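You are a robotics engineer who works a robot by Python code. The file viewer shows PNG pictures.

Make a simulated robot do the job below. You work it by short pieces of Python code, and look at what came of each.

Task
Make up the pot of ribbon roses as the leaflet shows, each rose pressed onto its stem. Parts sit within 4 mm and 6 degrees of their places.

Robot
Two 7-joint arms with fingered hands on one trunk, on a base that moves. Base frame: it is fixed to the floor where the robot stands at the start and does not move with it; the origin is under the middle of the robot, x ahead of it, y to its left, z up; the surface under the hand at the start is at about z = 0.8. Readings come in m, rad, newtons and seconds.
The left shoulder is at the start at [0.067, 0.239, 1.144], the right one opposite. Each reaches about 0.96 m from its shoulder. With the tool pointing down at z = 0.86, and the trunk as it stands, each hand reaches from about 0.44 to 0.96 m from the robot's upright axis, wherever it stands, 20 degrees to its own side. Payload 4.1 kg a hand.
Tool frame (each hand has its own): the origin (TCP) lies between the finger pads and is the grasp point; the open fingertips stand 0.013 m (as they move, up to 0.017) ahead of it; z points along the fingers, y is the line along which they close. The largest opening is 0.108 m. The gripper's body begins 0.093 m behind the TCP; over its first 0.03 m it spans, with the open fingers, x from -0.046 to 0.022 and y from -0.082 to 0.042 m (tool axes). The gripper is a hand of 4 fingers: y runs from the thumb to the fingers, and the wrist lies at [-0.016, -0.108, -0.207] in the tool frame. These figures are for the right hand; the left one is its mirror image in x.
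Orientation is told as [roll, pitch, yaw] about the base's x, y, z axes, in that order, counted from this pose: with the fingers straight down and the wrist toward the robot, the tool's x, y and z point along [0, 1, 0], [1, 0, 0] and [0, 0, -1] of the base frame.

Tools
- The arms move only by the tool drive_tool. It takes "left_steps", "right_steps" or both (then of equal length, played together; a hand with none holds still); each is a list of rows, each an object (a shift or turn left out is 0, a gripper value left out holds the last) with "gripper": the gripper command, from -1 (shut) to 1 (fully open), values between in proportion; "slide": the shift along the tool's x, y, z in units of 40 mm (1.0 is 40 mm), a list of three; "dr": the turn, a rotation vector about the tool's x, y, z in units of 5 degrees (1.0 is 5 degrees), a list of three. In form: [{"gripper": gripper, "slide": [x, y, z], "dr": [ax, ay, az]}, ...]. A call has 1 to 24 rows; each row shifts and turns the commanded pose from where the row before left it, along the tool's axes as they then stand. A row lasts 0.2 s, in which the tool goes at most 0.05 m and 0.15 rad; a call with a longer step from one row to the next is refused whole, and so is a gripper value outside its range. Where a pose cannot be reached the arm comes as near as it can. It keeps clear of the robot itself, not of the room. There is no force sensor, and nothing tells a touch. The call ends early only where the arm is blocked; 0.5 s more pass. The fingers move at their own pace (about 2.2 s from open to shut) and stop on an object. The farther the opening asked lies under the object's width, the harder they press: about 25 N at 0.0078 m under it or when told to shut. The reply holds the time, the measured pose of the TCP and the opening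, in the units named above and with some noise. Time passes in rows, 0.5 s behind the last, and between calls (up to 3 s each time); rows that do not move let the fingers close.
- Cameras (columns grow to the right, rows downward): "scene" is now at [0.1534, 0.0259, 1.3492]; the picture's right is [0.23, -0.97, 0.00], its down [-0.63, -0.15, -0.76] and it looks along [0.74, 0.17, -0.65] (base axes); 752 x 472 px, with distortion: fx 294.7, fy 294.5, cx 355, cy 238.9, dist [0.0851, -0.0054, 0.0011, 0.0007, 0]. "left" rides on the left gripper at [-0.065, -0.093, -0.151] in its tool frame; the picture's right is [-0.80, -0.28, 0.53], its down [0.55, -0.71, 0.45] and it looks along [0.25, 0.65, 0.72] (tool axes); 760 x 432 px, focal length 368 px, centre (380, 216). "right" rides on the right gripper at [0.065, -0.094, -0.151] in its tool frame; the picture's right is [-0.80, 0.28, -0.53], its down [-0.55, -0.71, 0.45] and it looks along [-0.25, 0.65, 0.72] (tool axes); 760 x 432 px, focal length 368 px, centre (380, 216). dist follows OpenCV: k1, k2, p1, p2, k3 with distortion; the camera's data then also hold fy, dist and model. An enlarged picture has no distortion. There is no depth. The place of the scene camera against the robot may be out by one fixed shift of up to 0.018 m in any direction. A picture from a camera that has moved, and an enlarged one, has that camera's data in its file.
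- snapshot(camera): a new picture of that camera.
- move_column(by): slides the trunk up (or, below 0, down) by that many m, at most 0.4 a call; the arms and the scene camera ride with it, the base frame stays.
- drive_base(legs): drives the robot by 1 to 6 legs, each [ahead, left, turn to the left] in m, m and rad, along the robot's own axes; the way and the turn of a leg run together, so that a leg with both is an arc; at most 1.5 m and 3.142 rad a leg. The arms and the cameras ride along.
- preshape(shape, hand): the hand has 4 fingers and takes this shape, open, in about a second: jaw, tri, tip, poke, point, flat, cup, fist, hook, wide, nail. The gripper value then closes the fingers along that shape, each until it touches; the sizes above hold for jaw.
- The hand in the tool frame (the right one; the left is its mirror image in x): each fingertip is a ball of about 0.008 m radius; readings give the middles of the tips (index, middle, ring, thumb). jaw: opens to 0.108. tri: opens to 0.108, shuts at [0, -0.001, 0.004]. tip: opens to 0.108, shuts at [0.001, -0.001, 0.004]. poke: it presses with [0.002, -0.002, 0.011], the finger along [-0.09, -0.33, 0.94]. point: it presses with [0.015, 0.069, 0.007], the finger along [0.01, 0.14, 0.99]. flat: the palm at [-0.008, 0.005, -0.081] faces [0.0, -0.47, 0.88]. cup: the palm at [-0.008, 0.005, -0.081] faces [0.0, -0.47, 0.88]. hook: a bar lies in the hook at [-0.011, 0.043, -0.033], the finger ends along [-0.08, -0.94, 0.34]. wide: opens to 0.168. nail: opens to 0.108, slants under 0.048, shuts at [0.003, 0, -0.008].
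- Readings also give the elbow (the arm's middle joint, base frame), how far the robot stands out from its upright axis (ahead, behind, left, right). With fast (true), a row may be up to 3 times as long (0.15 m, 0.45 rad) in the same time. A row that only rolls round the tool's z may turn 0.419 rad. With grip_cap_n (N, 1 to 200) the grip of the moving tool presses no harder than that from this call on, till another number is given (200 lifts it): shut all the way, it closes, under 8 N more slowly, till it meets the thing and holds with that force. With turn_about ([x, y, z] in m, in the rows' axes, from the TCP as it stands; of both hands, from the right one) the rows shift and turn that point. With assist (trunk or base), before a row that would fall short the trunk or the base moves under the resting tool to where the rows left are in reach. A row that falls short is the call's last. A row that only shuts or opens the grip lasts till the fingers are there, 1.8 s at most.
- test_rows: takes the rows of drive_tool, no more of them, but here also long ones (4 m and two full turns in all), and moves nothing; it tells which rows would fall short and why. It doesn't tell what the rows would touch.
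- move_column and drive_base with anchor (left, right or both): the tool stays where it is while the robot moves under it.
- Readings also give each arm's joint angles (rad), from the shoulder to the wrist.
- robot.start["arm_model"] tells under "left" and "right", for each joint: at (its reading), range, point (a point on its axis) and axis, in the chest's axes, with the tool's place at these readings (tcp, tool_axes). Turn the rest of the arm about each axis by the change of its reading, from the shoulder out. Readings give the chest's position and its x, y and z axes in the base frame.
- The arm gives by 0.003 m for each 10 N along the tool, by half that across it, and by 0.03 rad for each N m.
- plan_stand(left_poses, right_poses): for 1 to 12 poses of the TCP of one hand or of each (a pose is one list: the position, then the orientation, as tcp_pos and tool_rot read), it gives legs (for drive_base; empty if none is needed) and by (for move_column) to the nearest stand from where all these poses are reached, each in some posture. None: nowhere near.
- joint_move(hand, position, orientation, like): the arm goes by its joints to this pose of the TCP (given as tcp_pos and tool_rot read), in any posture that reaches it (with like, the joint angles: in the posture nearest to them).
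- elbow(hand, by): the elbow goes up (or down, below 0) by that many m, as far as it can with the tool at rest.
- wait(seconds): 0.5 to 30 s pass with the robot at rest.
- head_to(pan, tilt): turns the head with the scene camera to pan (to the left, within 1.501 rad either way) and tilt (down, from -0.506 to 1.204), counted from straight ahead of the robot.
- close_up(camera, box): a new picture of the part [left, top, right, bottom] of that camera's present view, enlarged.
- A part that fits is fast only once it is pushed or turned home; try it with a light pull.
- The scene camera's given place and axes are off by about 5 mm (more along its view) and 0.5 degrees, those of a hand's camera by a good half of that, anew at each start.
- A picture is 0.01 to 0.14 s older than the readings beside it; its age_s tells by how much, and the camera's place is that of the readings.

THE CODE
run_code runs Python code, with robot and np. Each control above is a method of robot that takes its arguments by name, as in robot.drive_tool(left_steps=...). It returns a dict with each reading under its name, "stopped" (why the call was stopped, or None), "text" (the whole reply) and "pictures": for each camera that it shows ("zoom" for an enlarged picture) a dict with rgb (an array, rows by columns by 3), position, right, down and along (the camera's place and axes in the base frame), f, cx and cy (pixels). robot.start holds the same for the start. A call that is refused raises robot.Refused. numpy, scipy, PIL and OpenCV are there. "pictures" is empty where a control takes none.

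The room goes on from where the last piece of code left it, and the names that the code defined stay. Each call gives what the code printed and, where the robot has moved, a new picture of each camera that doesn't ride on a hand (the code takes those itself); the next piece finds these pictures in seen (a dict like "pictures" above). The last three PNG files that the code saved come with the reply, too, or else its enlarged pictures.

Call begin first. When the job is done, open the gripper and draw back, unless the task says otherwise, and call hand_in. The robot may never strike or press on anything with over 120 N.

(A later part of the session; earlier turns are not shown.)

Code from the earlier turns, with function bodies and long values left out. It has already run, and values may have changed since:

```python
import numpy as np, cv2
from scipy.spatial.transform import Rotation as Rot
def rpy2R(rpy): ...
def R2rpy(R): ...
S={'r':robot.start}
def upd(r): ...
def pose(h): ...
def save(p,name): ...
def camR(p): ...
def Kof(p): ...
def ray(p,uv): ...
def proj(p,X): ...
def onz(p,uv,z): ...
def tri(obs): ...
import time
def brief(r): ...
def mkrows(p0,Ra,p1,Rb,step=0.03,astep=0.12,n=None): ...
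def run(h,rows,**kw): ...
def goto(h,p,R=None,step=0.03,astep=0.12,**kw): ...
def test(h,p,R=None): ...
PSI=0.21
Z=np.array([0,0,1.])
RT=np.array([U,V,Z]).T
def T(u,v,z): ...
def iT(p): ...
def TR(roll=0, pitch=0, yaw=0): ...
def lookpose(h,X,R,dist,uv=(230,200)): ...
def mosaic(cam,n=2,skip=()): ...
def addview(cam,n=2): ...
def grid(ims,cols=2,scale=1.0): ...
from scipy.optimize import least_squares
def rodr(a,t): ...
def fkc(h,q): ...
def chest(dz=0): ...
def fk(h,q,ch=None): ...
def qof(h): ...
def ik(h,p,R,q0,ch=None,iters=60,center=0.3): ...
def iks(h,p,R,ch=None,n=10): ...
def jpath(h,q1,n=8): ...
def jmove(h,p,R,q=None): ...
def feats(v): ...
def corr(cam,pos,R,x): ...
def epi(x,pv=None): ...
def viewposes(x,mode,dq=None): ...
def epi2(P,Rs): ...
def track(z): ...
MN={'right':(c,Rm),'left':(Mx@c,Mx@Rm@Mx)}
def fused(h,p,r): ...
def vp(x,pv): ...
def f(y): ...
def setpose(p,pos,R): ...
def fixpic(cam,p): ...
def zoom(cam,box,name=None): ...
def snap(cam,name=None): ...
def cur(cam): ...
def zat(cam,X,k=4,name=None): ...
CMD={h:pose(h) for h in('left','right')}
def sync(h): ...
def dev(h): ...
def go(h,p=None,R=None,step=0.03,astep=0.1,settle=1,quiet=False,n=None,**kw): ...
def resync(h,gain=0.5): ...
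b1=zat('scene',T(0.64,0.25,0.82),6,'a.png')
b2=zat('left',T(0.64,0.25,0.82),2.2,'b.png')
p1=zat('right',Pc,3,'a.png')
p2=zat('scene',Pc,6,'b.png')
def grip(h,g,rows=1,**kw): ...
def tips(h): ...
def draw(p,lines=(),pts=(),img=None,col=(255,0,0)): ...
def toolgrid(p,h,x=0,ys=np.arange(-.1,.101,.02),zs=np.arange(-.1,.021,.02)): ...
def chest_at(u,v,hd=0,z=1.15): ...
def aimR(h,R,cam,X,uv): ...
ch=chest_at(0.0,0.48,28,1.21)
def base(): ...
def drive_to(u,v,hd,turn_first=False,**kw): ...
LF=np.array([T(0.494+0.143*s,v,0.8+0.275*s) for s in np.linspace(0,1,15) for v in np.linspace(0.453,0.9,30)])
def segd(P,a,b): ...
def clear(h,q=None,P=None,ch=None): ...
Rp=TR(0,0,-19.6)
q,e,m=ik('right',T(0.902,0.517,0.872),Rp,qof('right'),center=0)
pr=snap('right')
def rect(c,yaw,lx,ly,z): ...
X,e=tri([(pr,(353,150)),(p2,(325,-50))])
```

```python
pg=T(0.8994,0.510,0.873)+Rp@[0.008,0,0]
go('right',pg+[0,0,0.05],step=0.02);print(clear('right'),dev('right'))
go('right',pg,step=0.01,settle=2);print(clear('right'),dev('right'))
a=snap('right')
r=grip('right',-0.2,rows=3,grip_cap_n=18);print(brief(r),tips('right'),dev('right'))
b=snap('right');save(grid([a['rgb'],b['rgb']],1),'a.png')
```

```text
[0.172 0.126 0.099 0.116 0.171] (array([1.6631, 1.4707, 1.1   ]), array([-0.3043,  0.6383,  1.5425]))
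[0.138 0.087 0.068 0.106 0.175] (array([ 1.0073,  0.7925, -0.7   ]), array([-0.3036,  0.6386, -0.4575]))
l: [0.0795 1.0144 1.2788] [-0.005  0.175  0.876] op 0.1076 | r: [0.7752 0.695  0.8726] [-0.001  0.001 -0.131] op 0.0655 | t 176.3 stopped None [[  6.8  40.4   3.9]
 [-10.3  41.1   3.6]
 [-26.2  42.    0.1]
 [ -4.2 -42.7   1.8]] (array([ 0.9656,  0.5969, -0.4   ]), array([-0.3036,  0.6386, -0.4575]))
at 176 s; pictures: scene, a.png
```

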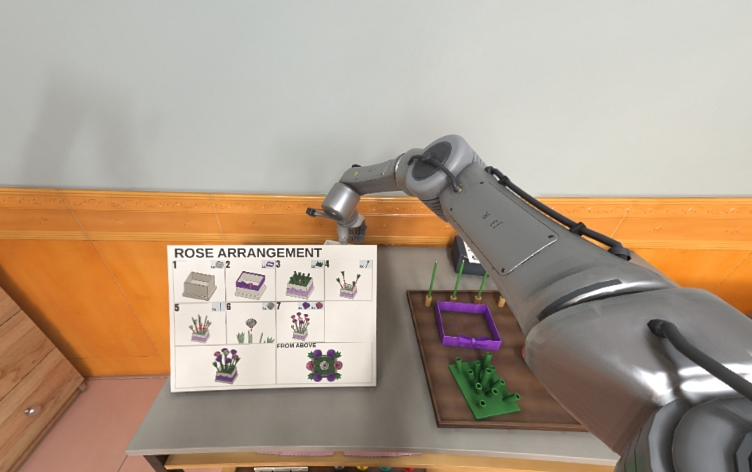

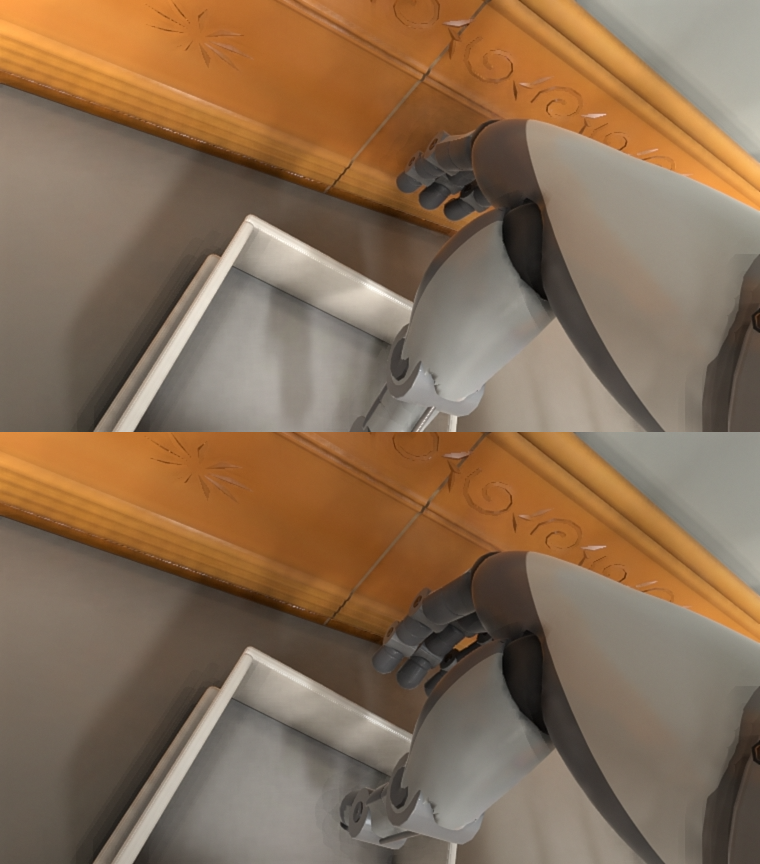

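```python
t,R=pose('right')
save(draw(b,[rect((0.8994,0.51),-19.6,0.104,0.1235,0.884),rect((0.8994,0.51),-19.6,0.118,0.136,0.814)],[t+R@x/1000 for x in tips('right')]),'a.png')
print(b['position'],b['rawpos'],t,iT(t))
X,e=tri([(pr,(270,243)),(b,(249,215))]);print(iT(X),e)
print(S['r']['text'])
```

```text
[0.6908 0.7735 1.0239] [0.6908 0.7719 1.0236] [0.7752 0.695  0.8726] [0.903  0.5181 0.8726]
[0.9359 0.5733 0.8984] [27.86, 27.86]
time: 176.3
left_tcp_pos: [0.0795, 1.0144, 1.2788]
left_tool_rot: [-0.005, 0.175, 0.876]
left_opening: 0.1076
left_shape: jaw
left_fingertips: [[-0.009, 0.0611, 0.0044], [0.0097, 0.0621, 0.0037], [0.0281, 0.0624, 0.0], [0.0075, -0.061, 0.0014]]
left_joint angles: [1.963, 1.56, -1.356, 1.864, -1.4, 1.597, -2.232]
left_elbow: [-0.2927, 1.0319, 1.4098]
right_tcp_pos: [0.7752, 0.695, 0.8726]
right_tool_rot: [-0.001, 0.001, -0.131]
right_opening: 0.0655
right_shape: wide
right_fingertips: [[0.0068, 0.0404, 0.0039], [-0.0103, 0.0411, 0.0036], [-0.0262, 0.042, 0.0001], [-0.0042, -0.0427, 0.0018]]
right_joint angles: [1.517, 0.742, -2.105, 0.724, -1.541, 0.827, -1.822]
right_elbow: [0.4775, 0.4682, 1.2431]
right joints allow a turn about the tool's z of: [0.524, -0.698]
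trunk travel left (down, up): [-0.722, 0.218]
robot x, y, heading: [-0.1065, 0.4691, 0.697]
stands out: [0.88, 0.289, 0.631, 0.472]
chest position: [-0.1068, 0.4689, 1.2169]
chest axes: [[0.7644, 0.6447, -0.0045], [-0.6447, 0.7644, -0.0004], [0.0032, 0.0031, 1.0]]
head pan, tilt: [-0.501, 0.6]
at 176 s; pictures: a.png
```

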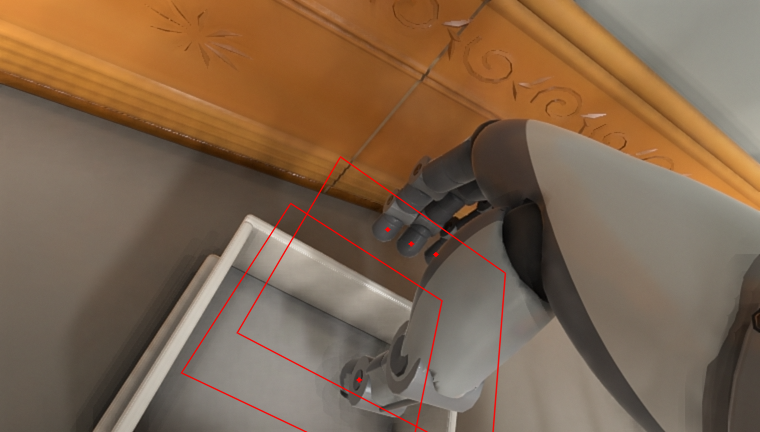

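```python
X,e=tri([(pr,(161,163)),(b,(196,40))]);print('star',iT(X),e)
X,e=tri([(pr,(337,172)),(b,(424,78))]);print('seam',iT(X),e)
for n,uv,z in[('rimFL',(249,215),0.884),('rim left',(118,425),0.884),('rim far',(410,303),0.884),('footFL',(211,255),0.814),('foot left',(96,428),0.814),('floorFL',(233,265),0.839)]: print(n,iT(onz(b,uv,z)))
s=zat('scene',T(0.88,0.5,0.88),6,'a.png')
zoom('right',[90,130,620,432],'b.png')
```

```text
star [1.0143 0.6369 0.8784] [3.52, 3.52]
seam [1.0439 0.5048 0.9047] [0.88, 0.88]
rimFL [0.9191 0.5903 0.884 ]
rim left [0.8421 0.6126 0.884 ]
rim far [0.8956 0.5088 0.884 ]
footFL [0.9285 0.5947 0.814 ]
foot left [0.8434 0.62   0.814 ]
floorFL [0.9148 0.5856 0.839 ]
at 176 s; pictures: a.png, b.png
```

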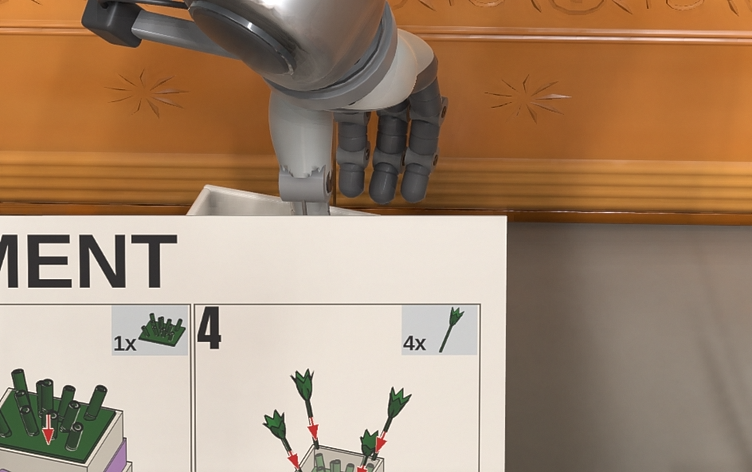

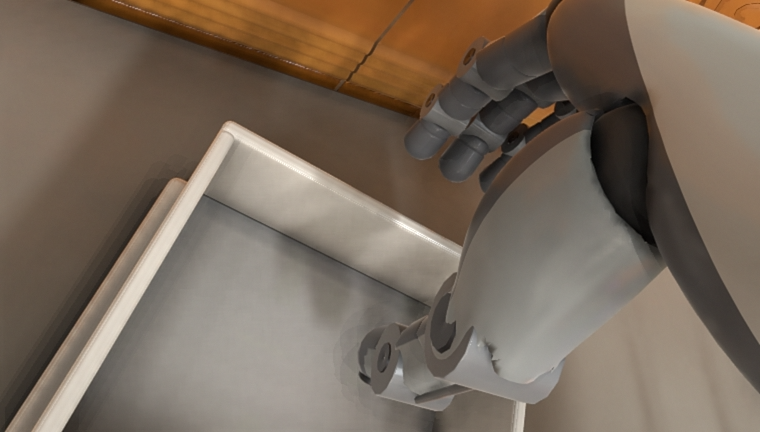

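```python
go('right',pg+[0,0,0.07],step=0.015)
grip('right',0.62)
go('right',T(0.83,0.55,1.0),settle=3);print(clear('right'),dev('right'))
pr=snap('right')
c0=np.array([0.9191,0.5903])-np.array([[np.cos(-.279),-np.sin(-.279)],[np.sin(-.279),np.cos(-.279)]])@[0.052,0.06175];print(c0)
save(draw(pr,[rect(c0,-16,0.104,0.1235,0.884),rect(c0,-16,0.118,0.136,0.814)]),'a.png')
z1=zat('right',T(*c0,0.87),1.7,'b.png')
```

```text
[0.258 0.202 0.109 0.097 0.122] (array([0.5375, 0.6638, 0.4   ]), array([-0.3043,  0.6383,  1.5425]))
[0.8521 0.5453]
at 181 s; pictures: scene, a.png, b.png
```

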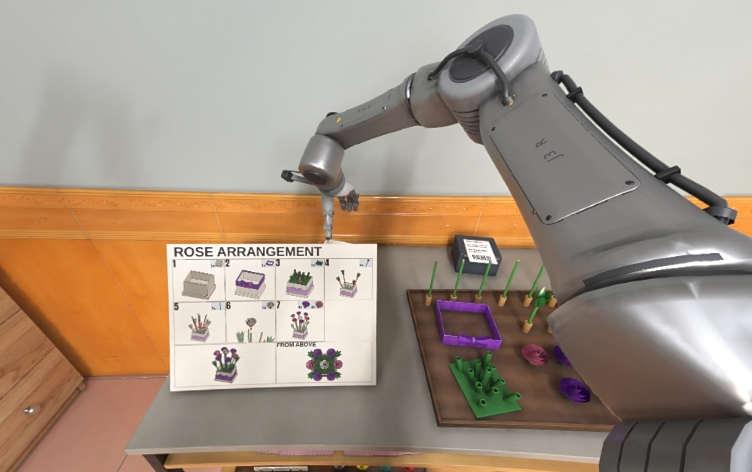

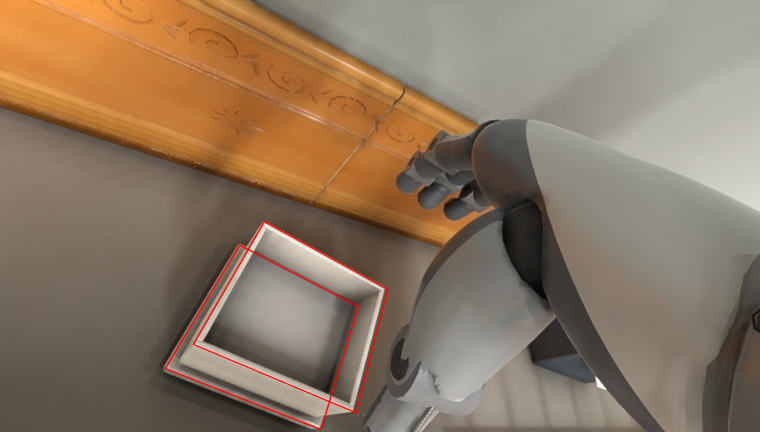

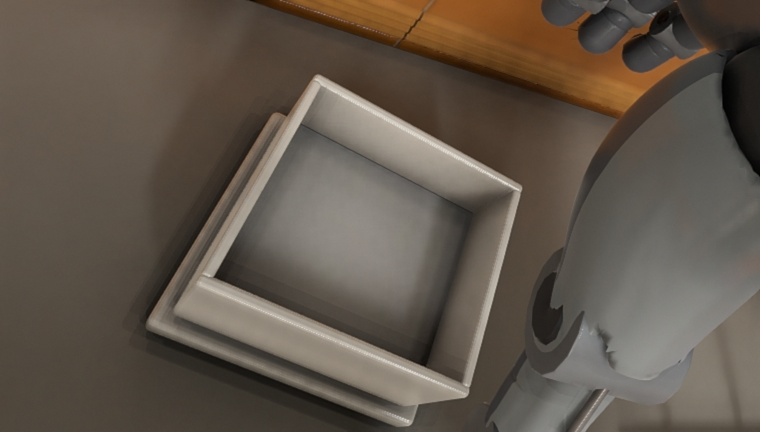

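```python
Rp=TR(0,0,-16)
pg=T(*c0,0.873)+Rp@[0.008,0,0]
q,e,m=ik('right',pg,Rp,qof('right'),center=0);print(clear('right',q),e,m,q)
go('right',pg+[0,0,0.07],Rp,step=0.02);print(clear('right'),dev('right'))
go('right',pg+[0,0,0.03],step=0.01);print(clear('right'),dev('right'),qof('right'))
q,e,m=ik('right',pg,Rp,qof('right'),center=0);print(clear('right',q),e,m,q)
pr=snap('right');t,R=pose('right')
save(draw(pr,[rect(c0,-16,0.104,0.1235,0.884),rect(c0,-16,0.118,0.136,0.814)]),'a.png')
```

```text
[0.157 0.094 0.046 0.059 0.128] 1.2412670766236366e-16 0.3810976581681689 [ 1.6109  0.7352 -2.1845  0.941  -1.6167  0.8168 -1.6377]
[0.208 0.152 0.082 0.082 0.12 ] (array([ 0.9973,  0.7178, -1.7   ]), array([-1.6456,  1.514 , -1.7463]))
[0.181 0.12  0.061 0.064 0.121] (array([0.1652, 1.6109, 0.    ]), array([-1.6456,  1.514 , -1.7463])) [ 1.66   0.777 -2.168  0.991 -1.616  0.855 -1.653]
[0.156 0.094 0.046 0.059 0.128] 0.0 0.395997701415312 [ 1.6077  0.7344 -2.1696  0.9394 -1.6261  0.8266 -1.6377]
at 184 s; pictures: scene, a.png
```

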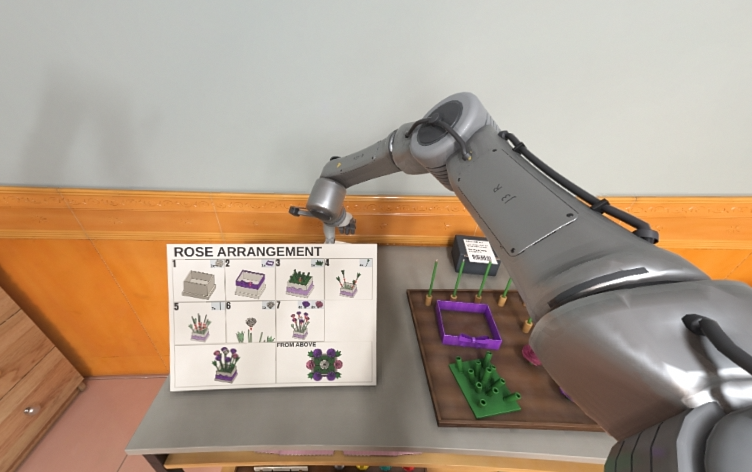

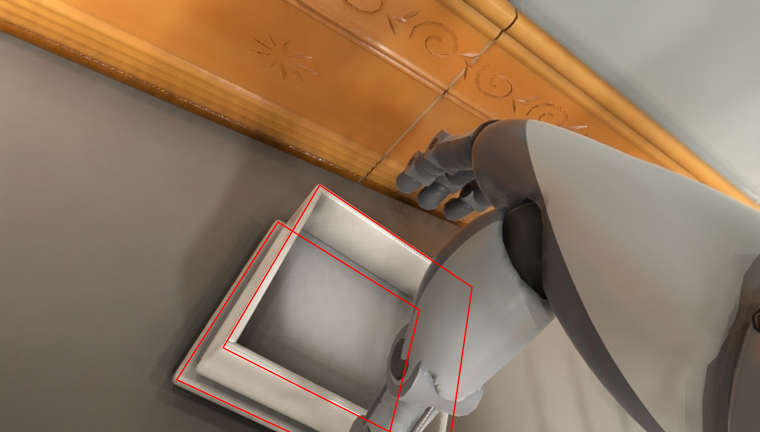

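```python
go('right',pg,step=0.01,settle=1)
r=grip('right',-0.2,rows=3,grip_cap_n=18);print(brief(r),tips('right'),dev('right'))
a=snap('right')
if 0.09<r['right_opening']<0.115:
    r=go('right',pg+[0,0,0.02],step=0.007,settle=2);print(brief(r),tips('right'),dev('right'))
b=snap('right');save(grid([a['rgb'],b['rgb']],1),'a.png')
```

```text
l: [0.0791 1.0142 1.2789] [-0.005  0.175  0.876] op 0.1076 | r: [0.7215 0.7203 0.8737] [-0.001  0.004 -0.07 ] op 0.1058 | t 187.3 stopped None [[  8.5  61.1   4.1]
 [ -8.7  58.1   4.5]
 [-27.1  58.4   0.1]
 [ -7.9 -61.8   1.9]] (array([1.4927, 1.1235, 0.7   ]), array([ 0.1428,  4.1206, -0.7453]))
l: [0.0814 1.0156 1.2786] [-0.005  0.176  0.876] op 0.1076 | r: [0.7215 0.7203 0.8928] [ 0.001  0.003 -0.069] op 0.1058 | t 189.5 stopped None [[  8.9  58.9   3.7]
 [ -8.9  58.4   5.5]
 [-27.1  58.4   0.1]
 [ -7.9 -61.8   1.9]] (array([ 1.4927,  1.1235, -0.2   ]), array([1.7878, 2.6084, 0.2512]))
at 190 s; pictures: scene, a.png
```

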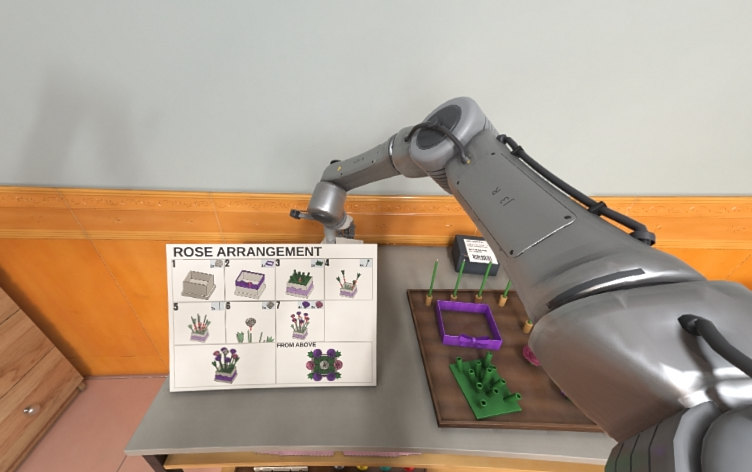

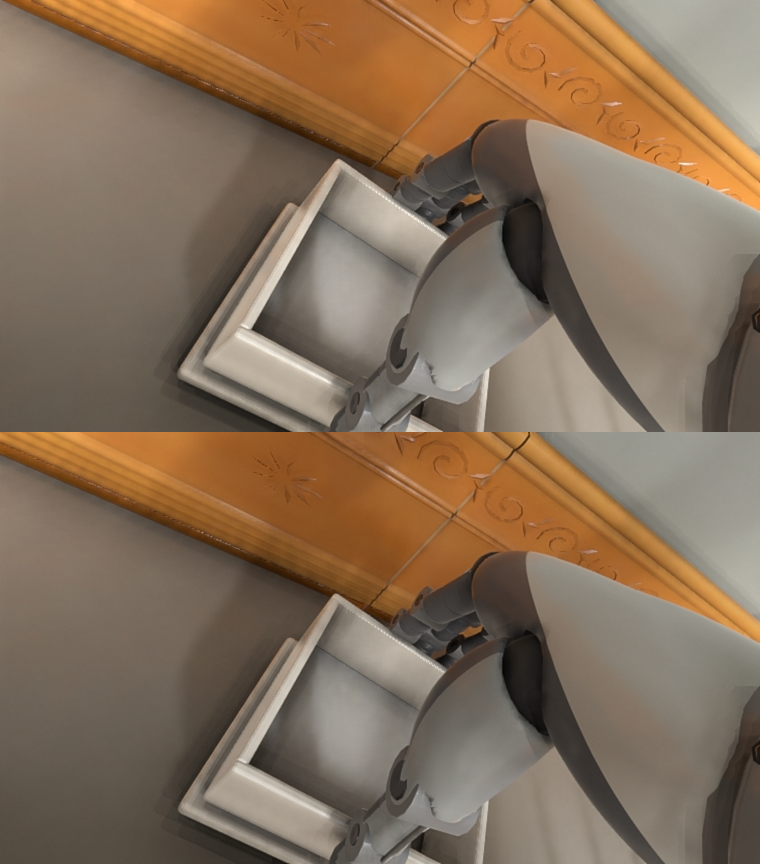

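```python
box=[280,130,406,202]
a=zoom('right',box)
r=grip('right',-1,rows=3,grip_cap_n=28);upd(robot.wait(seconds=1));b=zoom('right',box)
upd(robot.wait(seconds=3));c=zoom('right',box);print(brief(S['r']),tips('right'))
save(grid([a['rgb'],b['rgb'],c['rgb']],1,0.7),'a.png')
```

```text
l: [0.0815 1.0156 1.2785] [-0.005  0.176  0.876] op 0.1076 | r: [0.7216 0.7204 0.8927] [-0.001  0.003 -0.069] op 0.1015 | t 194.6 stopped None [[  9.1  58.3   4.1]
 [ -8.9  58.4   5.5]
 [-26.5  57.1  -0.7]
 [ -6.7 -60.9   1.6]]
at 195 s; pictures: scene, a.png
```

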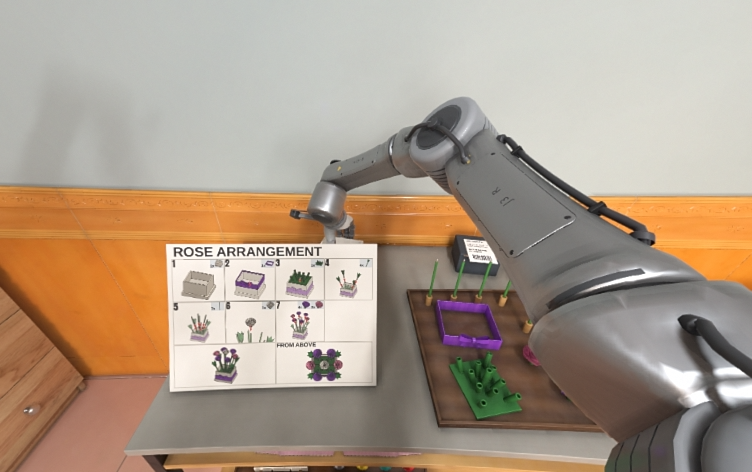

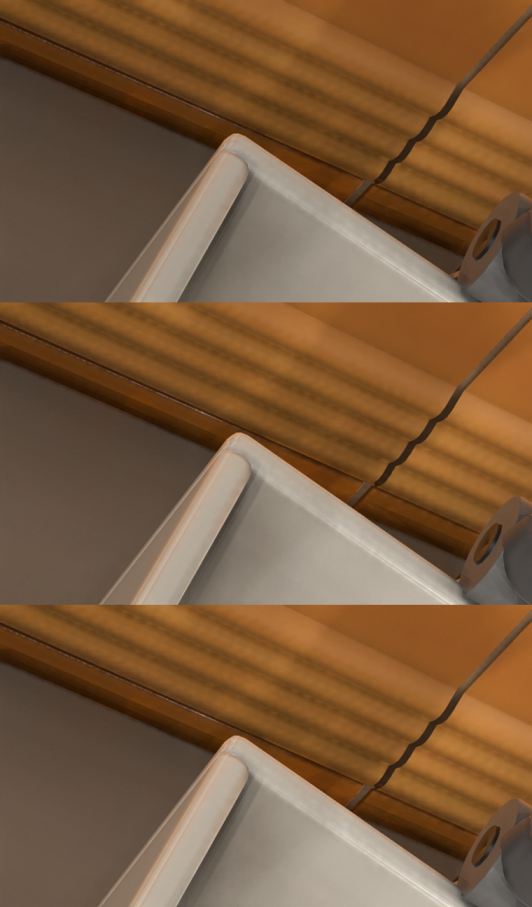

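```python
go('right',pg+[0,0,0.24],step=0.02);print(clear('right'))
go('right',T(0.81,0.52,1.12),step=0.02)
a=zoom('right',box)
drive_to(-0.005,0.1,0,turn_first=True)
upd(robot.head_to(pan=-0.7,tilt=0.9));print(brief(S['r']),iT(pose('right')[0]))
b=zoom('right',box);save(grid([a['rgb'],b['rgb']],2,0.5),'a.png')
```

```text
[0.296 0.265 0.22  0.184 0.215]
base [-0.006   0.1015  0.1719] None
l: [0.3976 0.4925 1.2797] [-0.004  0.175  0.39 ] op 0.1076 | r: [ 0.774 -0.087  1.12 ] [ 0.     0.004 -0.557] op 0.1012 | t 205.6 stopped None [ 0.7389 -0.2464  1.12  ]
at 206 s; pictures: scene, a.png
```

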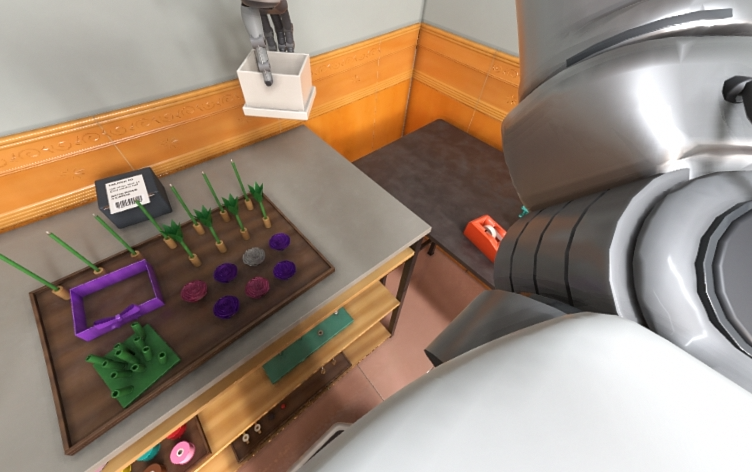

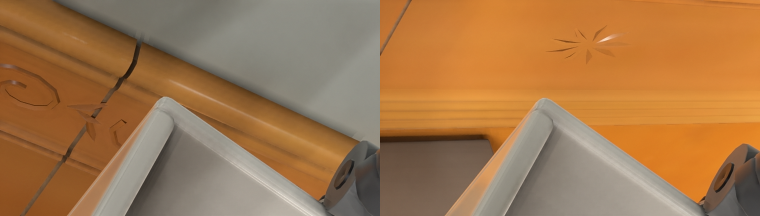

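```python
def alongR(axis_up,yaw,Rg=np.eye(3)):
    # tool pointing down along -axis_up, least tilt from TR(0,0,yaw)
    a=np.array(axis_up)/np.linalg.norm(axis_up);ax=np.cross(Z,a);s=np.linalg.norm(ax)
    Rt=Rot.from_rotvec(ax/s*np.arctan2(s,a[2])).as_matrix() if s>1e-9 else np.eye(3)
    return Rt@TR(0,0,yaw)@Rg
def axd(az,tilt): 
    az,tilt=np.radians([az,tilt]);return T(np.cos(az)*np.sin(tilt),np.sin(az)*np.sin(tilt),np.cos(tilt))
t0=time.time()
qs=[1.7,1.0,-1.7,1.5,-1.9,1.1,-2.0]
for W,st in[((0.62,-0.295),(0,-0.05,0,1.2)),((0.62,-0.295),(0,-0.1,-15,1.2)),((0.68,-0.295),(0,-0.1,-15,1.2)),((0.68,-0.295),(0,-0.1,0,1.2))]:
    ch=chest_at(*st);print(W,st)
    for yaw in(-90,-60,-30,0):
        row=[]
        for az,tl in[(0,0),(30,18),(90,18),(150,18),(210,18),(270,18),(330,18)]:
            a=axd(az,tl);q,e,m=ik('right',T(*W,0.845)+a*0.17,alongR(a,yaw),qs,ch,iters=30);row.append(round(m,2) if e<0.002 else -1)
        for P in[(0.722,0.30,0.95),(0.722,-0.1,0.95),(0.5,0.0,0.83)]:
            q,e,m=ik('right',T(*P),TR(0,0,yaw),qs,ch,iters=30);row.append(round(m,2) if e<0.002 else -1)
        print('  ',yaw,np.array(row))
print(time.time()-t0)
```

```text
(0.62, -0.295) (0, -0.05, 0, 1.2)
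   -90 [ 0.39  0.2   0.27  0.38  0.49  0.51  0.31 -1.    0.27  0.4 ]
   -60 [ 0.51  0.39  0.38  0.41  0.43  0.71  0.52 -1.    0.49  0.47]
   -30 [ 0.66  0.59  0.52  0.35  0.3   0.7   0.77 -1.    0.73  0.56]
   0 [ 0.64  0.66  0.67  0.27  0.3   0.64  0.45 -1.    0.9   0.58]
(0.62, -0.295) (0, -0.1, -15, 1.2)
   -90 [ 0.38  0.04  0.22  0.41  0.53  0.51  0.21 -1.   -1.    0.02]
   -60 [ 0.53  0.35  0.39  0.47  0.62  0.71  0.49 -1.   -1.    0.13]
   -30 [ 0.74  0.59  0.56  0.57  0.52  0.91  0.75 -1.    0.42  0.26]
   0 [ 0.88  0.56  0.8   0.52  0.48  0.72  0.43 -1.    0.58  0.4 ]
(0.68, -0.295) (0, -0.1, -15, 1.2)
   -90 [ 0.33 -1.    0.14  0.38  0.53  0.47 -1.   -1.   -1.    0.02]
   -60 [ 0.54 -1.    0.38  0.49  0.67  0.72  0.4  -1.   -1.    0.13]
   -30 [ 0.78  0.59  0.59  0.64  0.63  1.01  0.74 -1.    0.42  0.26]
   0 [ 0.79  0.34  0.85  0.55  0.56  0.53  0.23 -1.    0.58  0.4 ]
(0.68, -0.295) (0, -0.1, 0, 1.2)
   -90 [ 0.36  0.06  0.21  0.37  0.5   0.49  0.22 -1.    0.21  0.35]
   -60 [ 0.51  0.35  0.37  0.44  0.6   0.71  0.49 -1.    0.46  0.41]
   -30 [ 0.73  0.58  0.54  0.54  0.5   0.89  0.75 -1.    0.7   0.5 ]
   0 [ 0.86  0.56  0.78  0.5   0.47  0.68  0.41 -1.    0.91  0.63]
2.3618967533111572
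at 206 s; pictures: none, as the robot has not moved
```

```python
drive_to(-0.005,-0.04,0)
Rp=TR(0,0,0);pw=T(0.65,-0.30,0.873)+Rp@[0.008,0,0]
go('right',pw+[0,0,0.2],Rp,step=0.025,astep=0.07)
go('right',pw+[0,0,0.03],Rp,step=0.02,settle=2);print(dev('right'))
upd(robot.head_to(pan=-0.3,tilt=0.75))
z=zat('scene',T(0.65,-0.3,0.86),4,'a.png')
```

```text
base [-0.0074 -0.0431  0.1146] None
(array([ 0.1604, -0.2529, -0.3   ]), array([ 1.   , -0.001, -2.   ]))
at 215 s; pictures: scene, a.png
```

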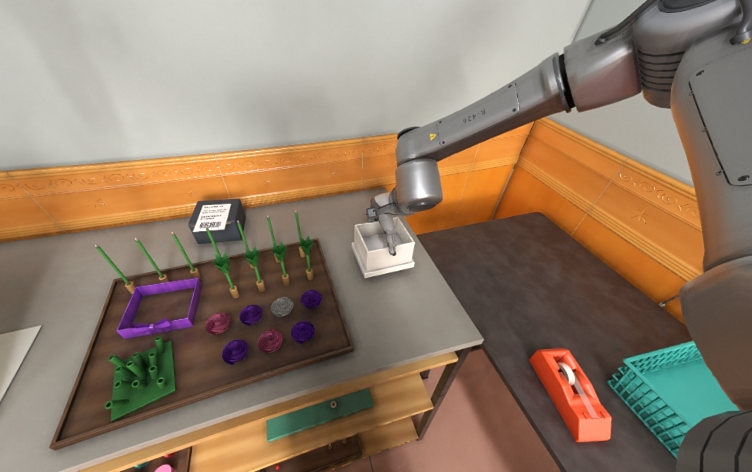

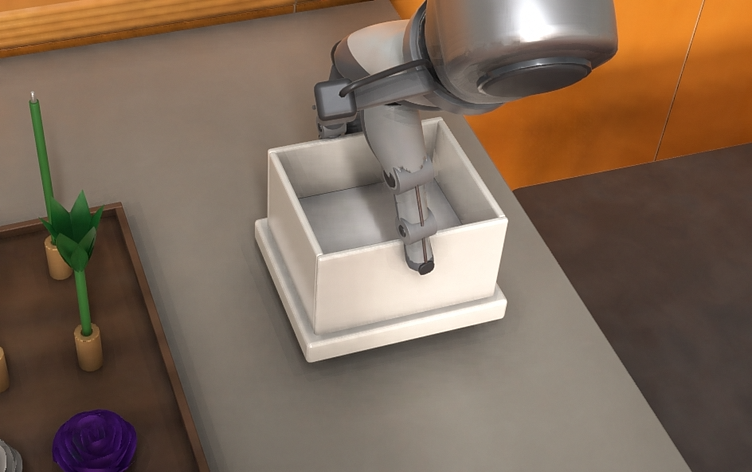

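```python
pw=T(0.65,-0.292,0.873)+Rp@[0.008,0,0]
go('right',pw+[0,0,0.008],step=0.008)
go('right',pw+[0,0,0.0],step=0.003,settle=2);print(dev('right'))
grip('right',0.62,rows=2)
go('right',pw+[0,0,0.06],step=0.015)
go('right',T(0.60,-0.30,1.03),settle=2)
PC=np.array([0.65,-0.292])
z1=zat('right',T(*PC,0.87),1.7,'a.png');z2=zat('scene',T(*PC,0.86),6,'b.png')
```

```text
dev right [-0.  -0.5  5.1] [ 1. -7. -5.]
(array([-0.0366, -0.5424,  5.1   ]), array([ 0.9825, -7.0025, -4.9965]))
at 224 s; pictures: scene, a.png, b.png
```

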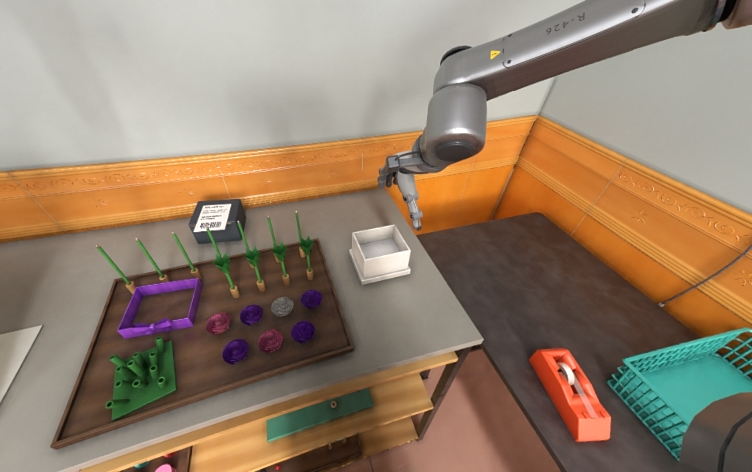

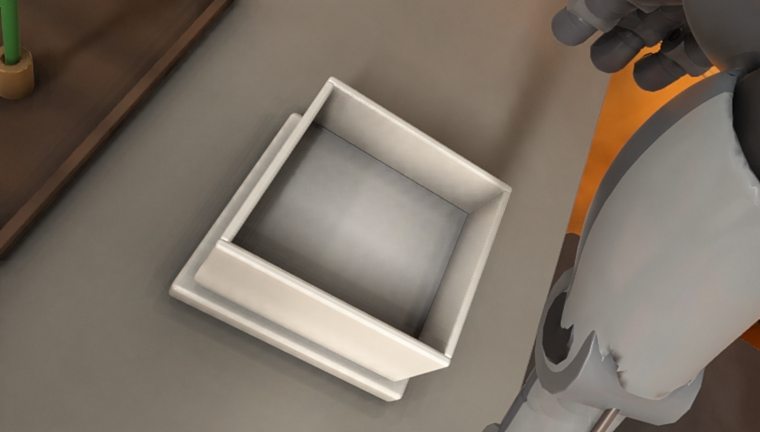

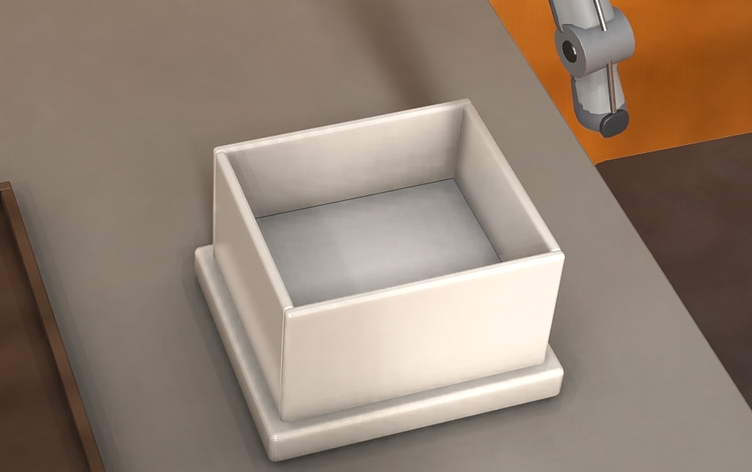

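```python
def fproj(p,X,cp=None):
    pos,R=cp if cp is not None else (p['position'],camR(p))
    c=(np.asarray(X)-pos)@R
    return np.c_[p['f']*c[:,0]/c[:,2]+p['cx'],p.get('fy',p['f'])*c[:,1]/c[:,2]+p['cy']]
def fimg(p,key='rgb'):
    k='f_'+key
    if k not in p:
        im=p['rgb'].astype(np.float32)
        if key=='green': im=(im[...,1]-0.5*(im[...,0]+im[...,2]))[...,None]*2
        if key=='purple': im=(0.5*(im[...,0]+im[...,2])-im[...,1])[...,None]*2
        if key=='lum': im=im.mean(2)[...,None]*1.7
        p[k]=cv2.GaussianBlur(im,(0,0),0.8).reshape(im.shape)
    return p[k]
def edgemeas(p,uv,nrm,search,key='rgb',pol=None):
    im=fimg(p,key);s=np.arange(-search-1,search+1.01,0.5);tg=np.c_[-nrm[:,1],nrm[:,0]];prof=0
    for k in(-2,-1,0,1,2):
        q=(uv[:,None]+nrm[:,None]*s[None,:,None]+tg[:,None]*k-0.5).astype(np.float32)
        prof=prof+cv2.remap(im,q[...,0],q[...,1],cv2.INTER_LINEAR,borderMode=cv2.BORDER_REPLICATE).reshape(len(uv),len(s),-1)/5
    g=prof[:,2:]-prof[:,:-2];s=s[1:-1]
    g=np.linalg.norm(g,axis=2) if pol is None else np.maximum(g.sum(2)*np.reshape(pol,(-1,1)),0)
    pk=np.zeros_like(g);pk[:,1:-1]=np.where((g[:,1:-1]>=g[:,2:])&(g[:,1:-1]>=g[:,:-2]),g[:,1:-1],0)
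    i=np.clip((pk*np.exp(-0.5*(s/search)**2)).argmax(1),1,len(s)-2);n=np.arange(len(uv))
    a,b,c=g[n,i-1],g[n,i],g[n,i+1];off=s[i]+0.5*np.clip(0.5*(a-c)/(a-2*b+c-1e-6),-1,1)
    H,W=im.shape[:2];ok=(uv[:,0]>3)&(uv[:,1]>3)&(uv[:,0]<W-3)&(uv[:,1]<H-3)
    return uv+nrm*off[:,None],pk[n,i]*ok
def cpose(p,d): return p['position']+d[:3],rodr(d[3:]/(np.linalg.norm(d[3:])+1e-12),np.linalg.norm(d[3:]))@camR(p)
def fitmodel(pics,fn,x0,sig,searches=(12,6,3,2),cs=(0.0007,0.0015),thr=4,px=1.0,apply=False,xp=None):
    # fn(x,campos,p)-> P, Nout(3D outward dir), vis, key, pol
    nx=len(x0);n=len(pics);sig=np.array(sig,float)
    csg=np.concatenate([np.r_[[(p.get('cs') or cs)[0]]*3,[(p.get('cs') or cs)[1]]*3] for p in pics])
    y=np.r_[x0,np.zeros(6*n)];y0=y.copy();sg=np.r_[sig,csg]
    if xp is not None: y0[:nx]=xp
    for se in searches:
        ms=[]
        for i,p in enumerate(pics):
            cp=cpose(p,y[nx+6*i:nx+6*i+6]);P,Tn,No,vis,key,pol=fn(y[:nx],p['position'],p,True)
            uv=fproj(p,P,cp);t=fproj(p,P+Tn*1e-4,cp)-uv;t/=np.linalg.norm(t,axis=1)[:,None]+1e-12;nr=np.c_[-t[:,1],t[:,0]]
            nr*=np.where(np.einsum('ij,ij->i',fproj(p,P+No*1e-4,cp)-uv,nr)<0,-1,1)[:,None]
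            m,st=edgemeas(p,uv,nr,se,key,pol);ok=vis&(st>thr);ms.append((ok,m[ok],nr[ok]))
        sc=max(px,se/4)
        def res(y,raw=False):
            out=[]
            for i,p in enumerate(pics):
                ok,m,nr=ms[i];P=fn(y[:nx],p['position'],p,False)[0]
                out.append(np.einsum('ij,ij->i',fproj(p,P[ok],cpose(p,y[nx+6*i:nx+6*i+6]))-m,nr))
            if raw: return out
            e=np.concatenate(out)/sc
            return np.r_[np.sign(e)*np.sqrt(np.log1p(e*e)),(y-y0)/sg]
        y=least_squares(res,y,x_scale=sg,max_nfev=12,method='lm' if False else 'trf',diff_step=None).x
    rs=res(y,True);info=[]
    for i,p in enumerate(pics):
        cp=cpose(p,y[nx+6*i:nx+6*i+6]);P,Tn,No,vis,key,pol=fn(y[:nx],p['position'],p,True)
        p['fitcp']=cp;p['fitd']=y[nx+6*i:nx+6*i+6];p['fituv']=fproj(p,P[vis],cp);p['fitm']=ms[i][1]
        info.append((p.get('cam'),int(vis.sum()),int((np.abs(rs[i])<1.5*px).sum()),round(float(np.median(np.abs(rs[i]))),2) if len(rs[i]) else None))
        if apply: setpose(p,*cp)
    return y[:nx],info
def showfit(p,img=None,col=(255,0,0)):
    im=np.ascontiguousarray(p['rgb'].copy() if img is None else img)
    for u in p['fituv']:
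        if np.abs(u).max()<5000: cv2.circle(im,(int((u[0]-.5)*16),int((u[1]-.5)*16)),14,col,-1,cv2.LINE_AA,4)
    return im
def PoseT(x):  # u,v,z,yaw,rollu,pitchv (table frame) -> base pos,R
    return T(*x[:3]),RT@rodr(Z,x[3])@rodr(np.array([1.,0,0]),x[4])@rodr(np.array([0,1.,0]),x[5])
def boxhit(C,P,lo,hi):
    d=P-C;d=np.where(np.abs(d)<1e-9,1e-9,d);t1=(lo-C)/d;t2=(hi-C)/d
    tn=np.minimum(t1,t2).max(1);tf=np.maximum(t1,t2).min(1);return (tn<tf)&(tn<1)&(tf>0)
def boxedges(lo,hi,r,C,n=14):
    P=[];Tn=[];No=[];V_=[]
    s=np.linspace(0.08,0.92,n)
    for ax in range(3):
        a,b=[k for k in range(3) if k!=ax]
        if hi[ax]-lo[ax]<0.02: continue
        for sa in(-1,1):
            for sb in(-1,1):
                q=np.zeros((n,3));q[:,ax]=lo[ax]+(hi[ax]-lo[ax])*s
                fa=hi[a] if sa>0 else lo[a];fb=hi[b] if sb>0 else lo[b]
                q[:,a]=fa-sa*r;q[:,b]=fb-sb*r
                sil=((C[a]-fa)*sa>0)!=((C[b]-fb)*sb>0)
                t=np.eye(3)[ax];m=np.cross(t,q[0]-C);m/=np.linalg.norm(m)
                if m[a]*sa+m[b]*sb<0: m=-m
                P.append(q+m*r);Tn.append(np.tile(t,(n,1)));No.append(np.tile(m,(n,1)));V_.append(np.full(n,sil))
    return np.vstack(P),np.vstack(Tn),np.vstack(No),np.concatenate(V_)
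def potboxes(g):
    a,b,w,H,fa,fb,fh,fl=g[:8]
    return [(np.array(l),np.array(h)) for l,h in[([a-w,-b,fh],[a,b,H]),([-a,-b,fh],[-a+w,b,H]),([-a,b-w,fh],[a,b,H]),([-a,-b,fh],[a,-b+w,H]),([-fa,-fb,0],[fa,fb,fh])]]
def potfn(x,C,p,full,g=None,zmin=0):
    g=x[6:] if g is None else g
    o,R=PoseT(x);Cl=R.T@(C-o);B=potboxes(g)
    E=[boxedges(l,h,g[8],Cl) for l,h in B];P,Tn,No,vis=[np.concatenate([e[k] for e in E]) for k in range(4)]
    if full:
        Q=P+No*0.0008+(Cl-P)/np.linalg.norm(Cl-P,axis=1)[:,None]*0.0003
        for l,h in B+[(np.array([-g[0],-g[1],0]),np.array([g[0],g[1],g[7]]))]: vis&=~boxhit(Cl,Q,l,h)
        vis&=~((np.abs(P[:,2]-g[6])<0.003)&(np.abs(P[:,0])<g[0]+0.002)&(np.abs(P[:,1])<g[1]+0.002))
        vis&=(P[:,2]>zmin-0.002)
    return o+P@R.T,Tn@R.T,No@R.T,vis,'rgb',None
G0=np.array([0.052,0.0618,0.005,0.084,0.059,0.0688,0.014,0.039,0.0015])
print(iT(tri([(z1,(331,77)),(z2,(216,148))])[0]),iT(tri([(z1,(448,365)),(z2,(564,253))])[0]))
z3=zat('left',T(*PC,0.86),6) if False else None
t=time.time()
x,info=fitmodel([z1,z2],potfn,np.r_[0.65,-0.292,0.80,0,0,0,G0],np.r_[.01,.01,.003,.05,1e-4,1e-4,[.002]*7,1e-5,.0005],searches=(20,10,5,3,2))
print(x*1000,info,time.time()-t)
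save(showfit(z1),'a.png');save(showfit(z2),'b.png')
```

```text
[ 0.6956 -0.2312  0.8876] [ 0.5943 -0.351   0.887 ]
[ 646.8078 -292.0927  801.2008    5.9869    0.0081   -0.0017   52.9521   60.6841    4.8005   83.8911   59.819    67.8368   15.6721   39.
    1.9981] [('right', 169, 169, 0.2), ('scene', 156, 153, 0.2)] 9.026836156845093
at 224 s; pictures: a.png, b.png
```

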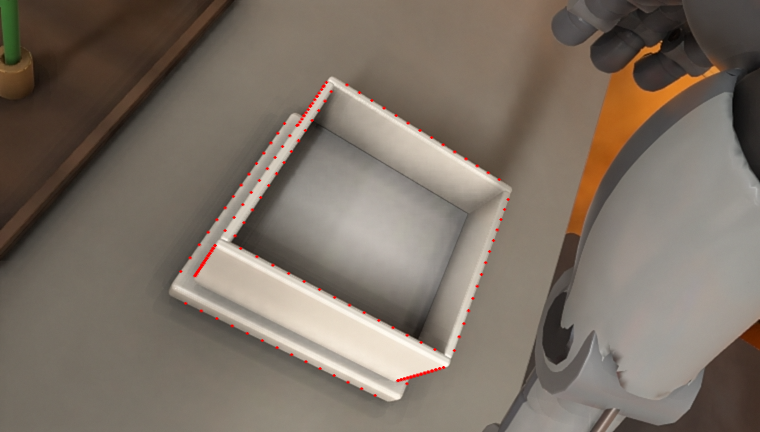

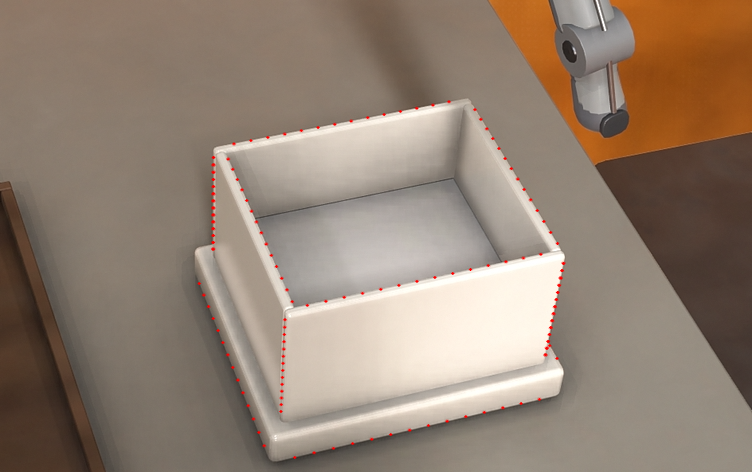

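```python
POT=x[:6].copy();PG=x[6:].copy();potpics=[z1,z2]
for st in[(-0.007,-0.043,0,1.217),(-0.007,0.1,0,1.217)]:
  ch=chest_at(*st)
  for P,yaw in[((0.643,0.222,0.83),85),((0.647,-0.292,0.88),90),((0.647,-0.292,1.05),90)]:
    for m,q in iks('right',T(*P),TR(0,0,yaw),ch,n=14)[:3]: print(st[1],P,yaw,round(m,2),q.round(2),iT(fk('right',q,ch)[2][3]).round(2))
print(qof('right'))
```

```text
-0.043 (0.643, 0.222, 0.83) 85 0.28 [ 1.42 -0.12 -1.4   0.68  1.81 -0.77 -0.61] [ 0.42 -0.12  1.14]
-0.043 (0.643, 0.222, 0.83) 85 0.17 [ 1.43 -0.22 -2.32  0.21  0.02  0.83  1.87] [ 0.4  -0.1   1.11]
-0.043 (0.647, -0.292, 0.88) 90 0.98 [ 1.17  0.99 -1.5   1.13 -0.76  1.03  1.58] [ 0.37 -0.53  1.18]
-0.043 (0.647, -0.292, 0.88) 90 0.84 [ 1.11  1.01 -1.19  1.49  2.02 -1.05 -1.08] [ 0.36 -0.54  1.18]
-0.043 (0.647, -0.292, 0.88) 90 0.75 [ 1.32  1.01 -1.82  1.18 -0.5   0.92  1.45] [ 0.38 -0.52  1.22]
-0.043 (0.647, -0.292, 1.05) 90 0.79 [ 1.57  1.14 -1.78  1.26 -0.54  1.12  1.65] [ 0.36 -0.53  1.31]
-0.043 (0.647, -0.292, 1.05) 90 0.7 [ 1.36  1.14 -1.16  1.56  2.17 -1.22 -0.94] [ 0.35 -0.55  1.27]
-0.043 (0.647, -0.292, 1.05) 90 0.57 [ 1.11  1.03 -0.74  1.57  1.93 -1.43 -0.83] [ 0.36 -0.54  1.19]
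0.1 (0.643, 0.222, 0.83) 85 0.74 [ 1.45  0.34 -1.67  1.28  1.88 -0.55 -0.46] [ 0.46 -0.13  1.19]
0.1 (0.643, 0.222, 0.83) 85 0.71 [ 1.4   0.31 -1.8   0.91 -0.69  0.62  2.03] [ 0.46 -0.13  1.16]
0.1 (0.643, 0.222, 0.83) 85 0.64 [ 1.12  0.24 -1.07  0.83 -1.52  0.97  2.21] [ 0.43 -0.13  1.07]
0.1 (0.647, -0.292, 0.88) 90 0.8 [ 1.17  1.09 -1.67  0.91 -0.52  1.21  1.24] [ 0.35 -0.41  1.19]
0.1 (0.647, -0.292, 0.88) 90 0.62 [ 0.9   1.04 -0.8   1.24  1.94 -1.39 -1.33] [ 0.32 -0.42  1.13]
0.1 (0.647, -0.292, 0.88) 90 0.48 [ 0.84  0.93 -0.68  0.8  -1.3   1.52  1.44] [ 0.33 -0.4   1.1 ]
0.1 (0.647, -0.292, 1.05) 90 0.65 [ 1.48  1.24 -1.77  1.02 -0.5   1.36  1.4 ] [ 0.33 -0.42  1.29]
0.1 (0.647, -0.292, 1.05) 90 0.53 [ 1.26  1.2  -1.3   0.97 -0.79  1.48  1.53] [ 0.33 -0.43  1.25]
0.1 (0.647, -0.292, 1.05) 90 0.47 [ 1.13  1.18 -0.81  1.33  2.08 -1.54 -1.16] [ 0.32 -0.43  1.22]
[ 2.011  1.272 -2.119  1.937 -1.888  0.745 -1.897]
at 224 s; pictures: none, as the robot has not moved
```

```python
go('right',T(0.6,-0.3,1.15))
drive_to(-0.005,0.07,0)
p=T(0.62,-0.15,1.15);R=TR(0,0,88)
for q0 in([1.4,1.14,-1.16,1.56,2.17,-1.22,-0.94],[1.57,1.14,-1.78,1.26,-0.54,1.12,1.65]):
    q,e,m=ik('right',p,R,q0);print(q,e,m);jpath('right',q,6)
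```

```text
base [-0.0059  0.0704  0.1146] None
[ 1.4468  1.2052 -1.0326  1.6932  2.177  -1.3019 -0.7057] 1.6782945342419286e-16 0.6853426079229905
tcp [ 0.6  -0.19  1.15] wrist [ 0.49 -0.21  1.36] elbow [ 0.26 -0.43  1.45]
tcp [0.6  0.   1.29] wrist [ 0.5  -0.18  1.41] elbow [ 0.29 -0.43  1.43]
tcp [ 0.69 -0.01  1.47] wrist [ 0.54 -0.19  1.44] elbow [ 0.31 -0.43  1.4 ]
tcp [ 0.81 -0.15  1.45] wrist [ 0.58 -0.22  1.45] elbow [ 0.33 -0.43  1.37]
tcp [ 0.79 -0.21  1.26] wrist [ 0.62 -0.25  1.41] elbow [ 0.34 -0.44  1.34]
tcp [ 0.62 -0.15  1.15] wrist [ 0.63 -0.26  1.36] elbow [ 0.35 -0.44  1.3 ]
[ 1.6663  1.2212 -1.6207  1.3905 -0.6488  1.1974  1.9227] 2.1898779786837934e-16 0.8097530003902511
tcp [ 0.6  -0.19  1.15] wrist [ 0.49 -0.21  1.36] elbow [ 0.26 -0.43  1.45]
tcp [ 0.62 -0.15  1.16] wrist [ 0.52 -0.21  1.36] elbow [ 0.28 -0.43  1.43]
tcp [ 0.65 -0.15  1.17] wrist [ 0.55 -0.21  1.37] elbow [ 0.3  -0.43  1.41]
tcp [ 0.67 -0.16  1.16] wrist [ 0.58 -0.22  1.37] elbow [ 0.32 -0.43  1.39]
tcp [ 0.65 -0.17  1.15] wrist [ 0.6  -0.24  1.36] elbow [ 0.33 -0.43  1.37]
tcp [ 0.62 -0.15  1.15] wrist [ 0.63 -0.26  1.36] elbow [ 0.35 -0.43  1.34]
at 229 s; pictures: scene
```

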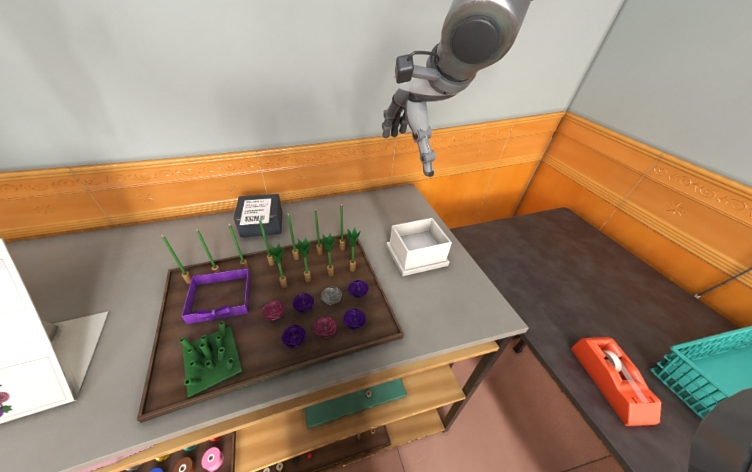

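```python
r=jmove('right',p,R,q);CMD['right']=(p,R);print(qof('right'),dev('right'))
go('right',T(0.63,0.17,1.05),TR(0,0,85),settle=2);print(qof('right'),dev('right'))
def bandboxes(g):
    a,b,w,H=g[:4]
    return [(np.array(l),np.array(h)) for l,h in[([a-w,-b,0],[a,b,H]),([-a,-b,0],[-a+w,b,H]),([-a,b-w,0],[a,b,H]),([-a,-b,0],[a,-b+w,H])]]
def bandfn(x,C,p,full,g=None,occ=()):
    g=x[6:] if g is None else g
    o,R=PoseT(x);Cl=R.T@(C-o);B=bandboxes(g)
    E=[boxedges(l,h,0.0003,Cl) for l,h in B];P,Tn,No,vis=[np.concatenate([e[k] for e in E]) for k in range(4)]
    if full:
        Q=P+No*0.0008+(Cl-P)/np.linalg.norm(Cl-P,axis=1)[:,None]*0.0003
        for l,h in B+[(np.array([-g[0]-0.014,-0.04,-0.003]),np.array([-g[0],0.04,g[3]+0.008]))]: vis&=~boxhit(Cl,Q,l,h)
        Q2=P+No*0.002
        for l,h in B: vis&=~boxhit(Cl,Cl+(Q2-Cl)*2,l,h)
    return o+P@R.T,Tn@R.T,No@R.T,vis,'purple',-1
Bc=T(0.643,0.222,0.822)
z1=zat('right',Bc,1.8);z2=zat('scene',Bc,5);z3=zat('left',Bc,3)
x,info=fitmodel([z1,z2,b1,b2],bandfn,np.r_[0.6433,0.2224,0.8065,np.radians(-5.1),0,0,0.055,0.0638,0.0015,0.032],np.r_[.005,.005,.002,.05,1e-4,1e-4,.002,.002,.0007,.002],searches=(12,6,3,2))
print(x*1000,info);save(showfit(z1),'a.png');save(showfit(z2),'b.png');save(z3,'c.png')
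```

```text
[ 1.641  1.232 -1.578  1.4   -0.674  1.208  1.934] (array([ 0.2876, -0.8184, -0.5   ]), array([-2.0665, -1.9312,  2.1123]))
[ 1.703  0.588 -1.669  1.251 -0.798  0.796  2.353] (array([ 1.1955, -0.0452, -0.2   ]), array([-3.5556,  5.3252,  2.4601]))
[642.5534 222.6138 807.7267 -89.6227   0.0065  -0.0011  55.5767  63.5375   1.5707  31.8761] [('right', 168, 160, 0.09), ('scene', 142, 142, 0.11), ('scene', 157, 157, 0.11), ('left', 161, 154, 0.11)]
at 237 s; pictures: scene, a.png, b.png, c.png
```

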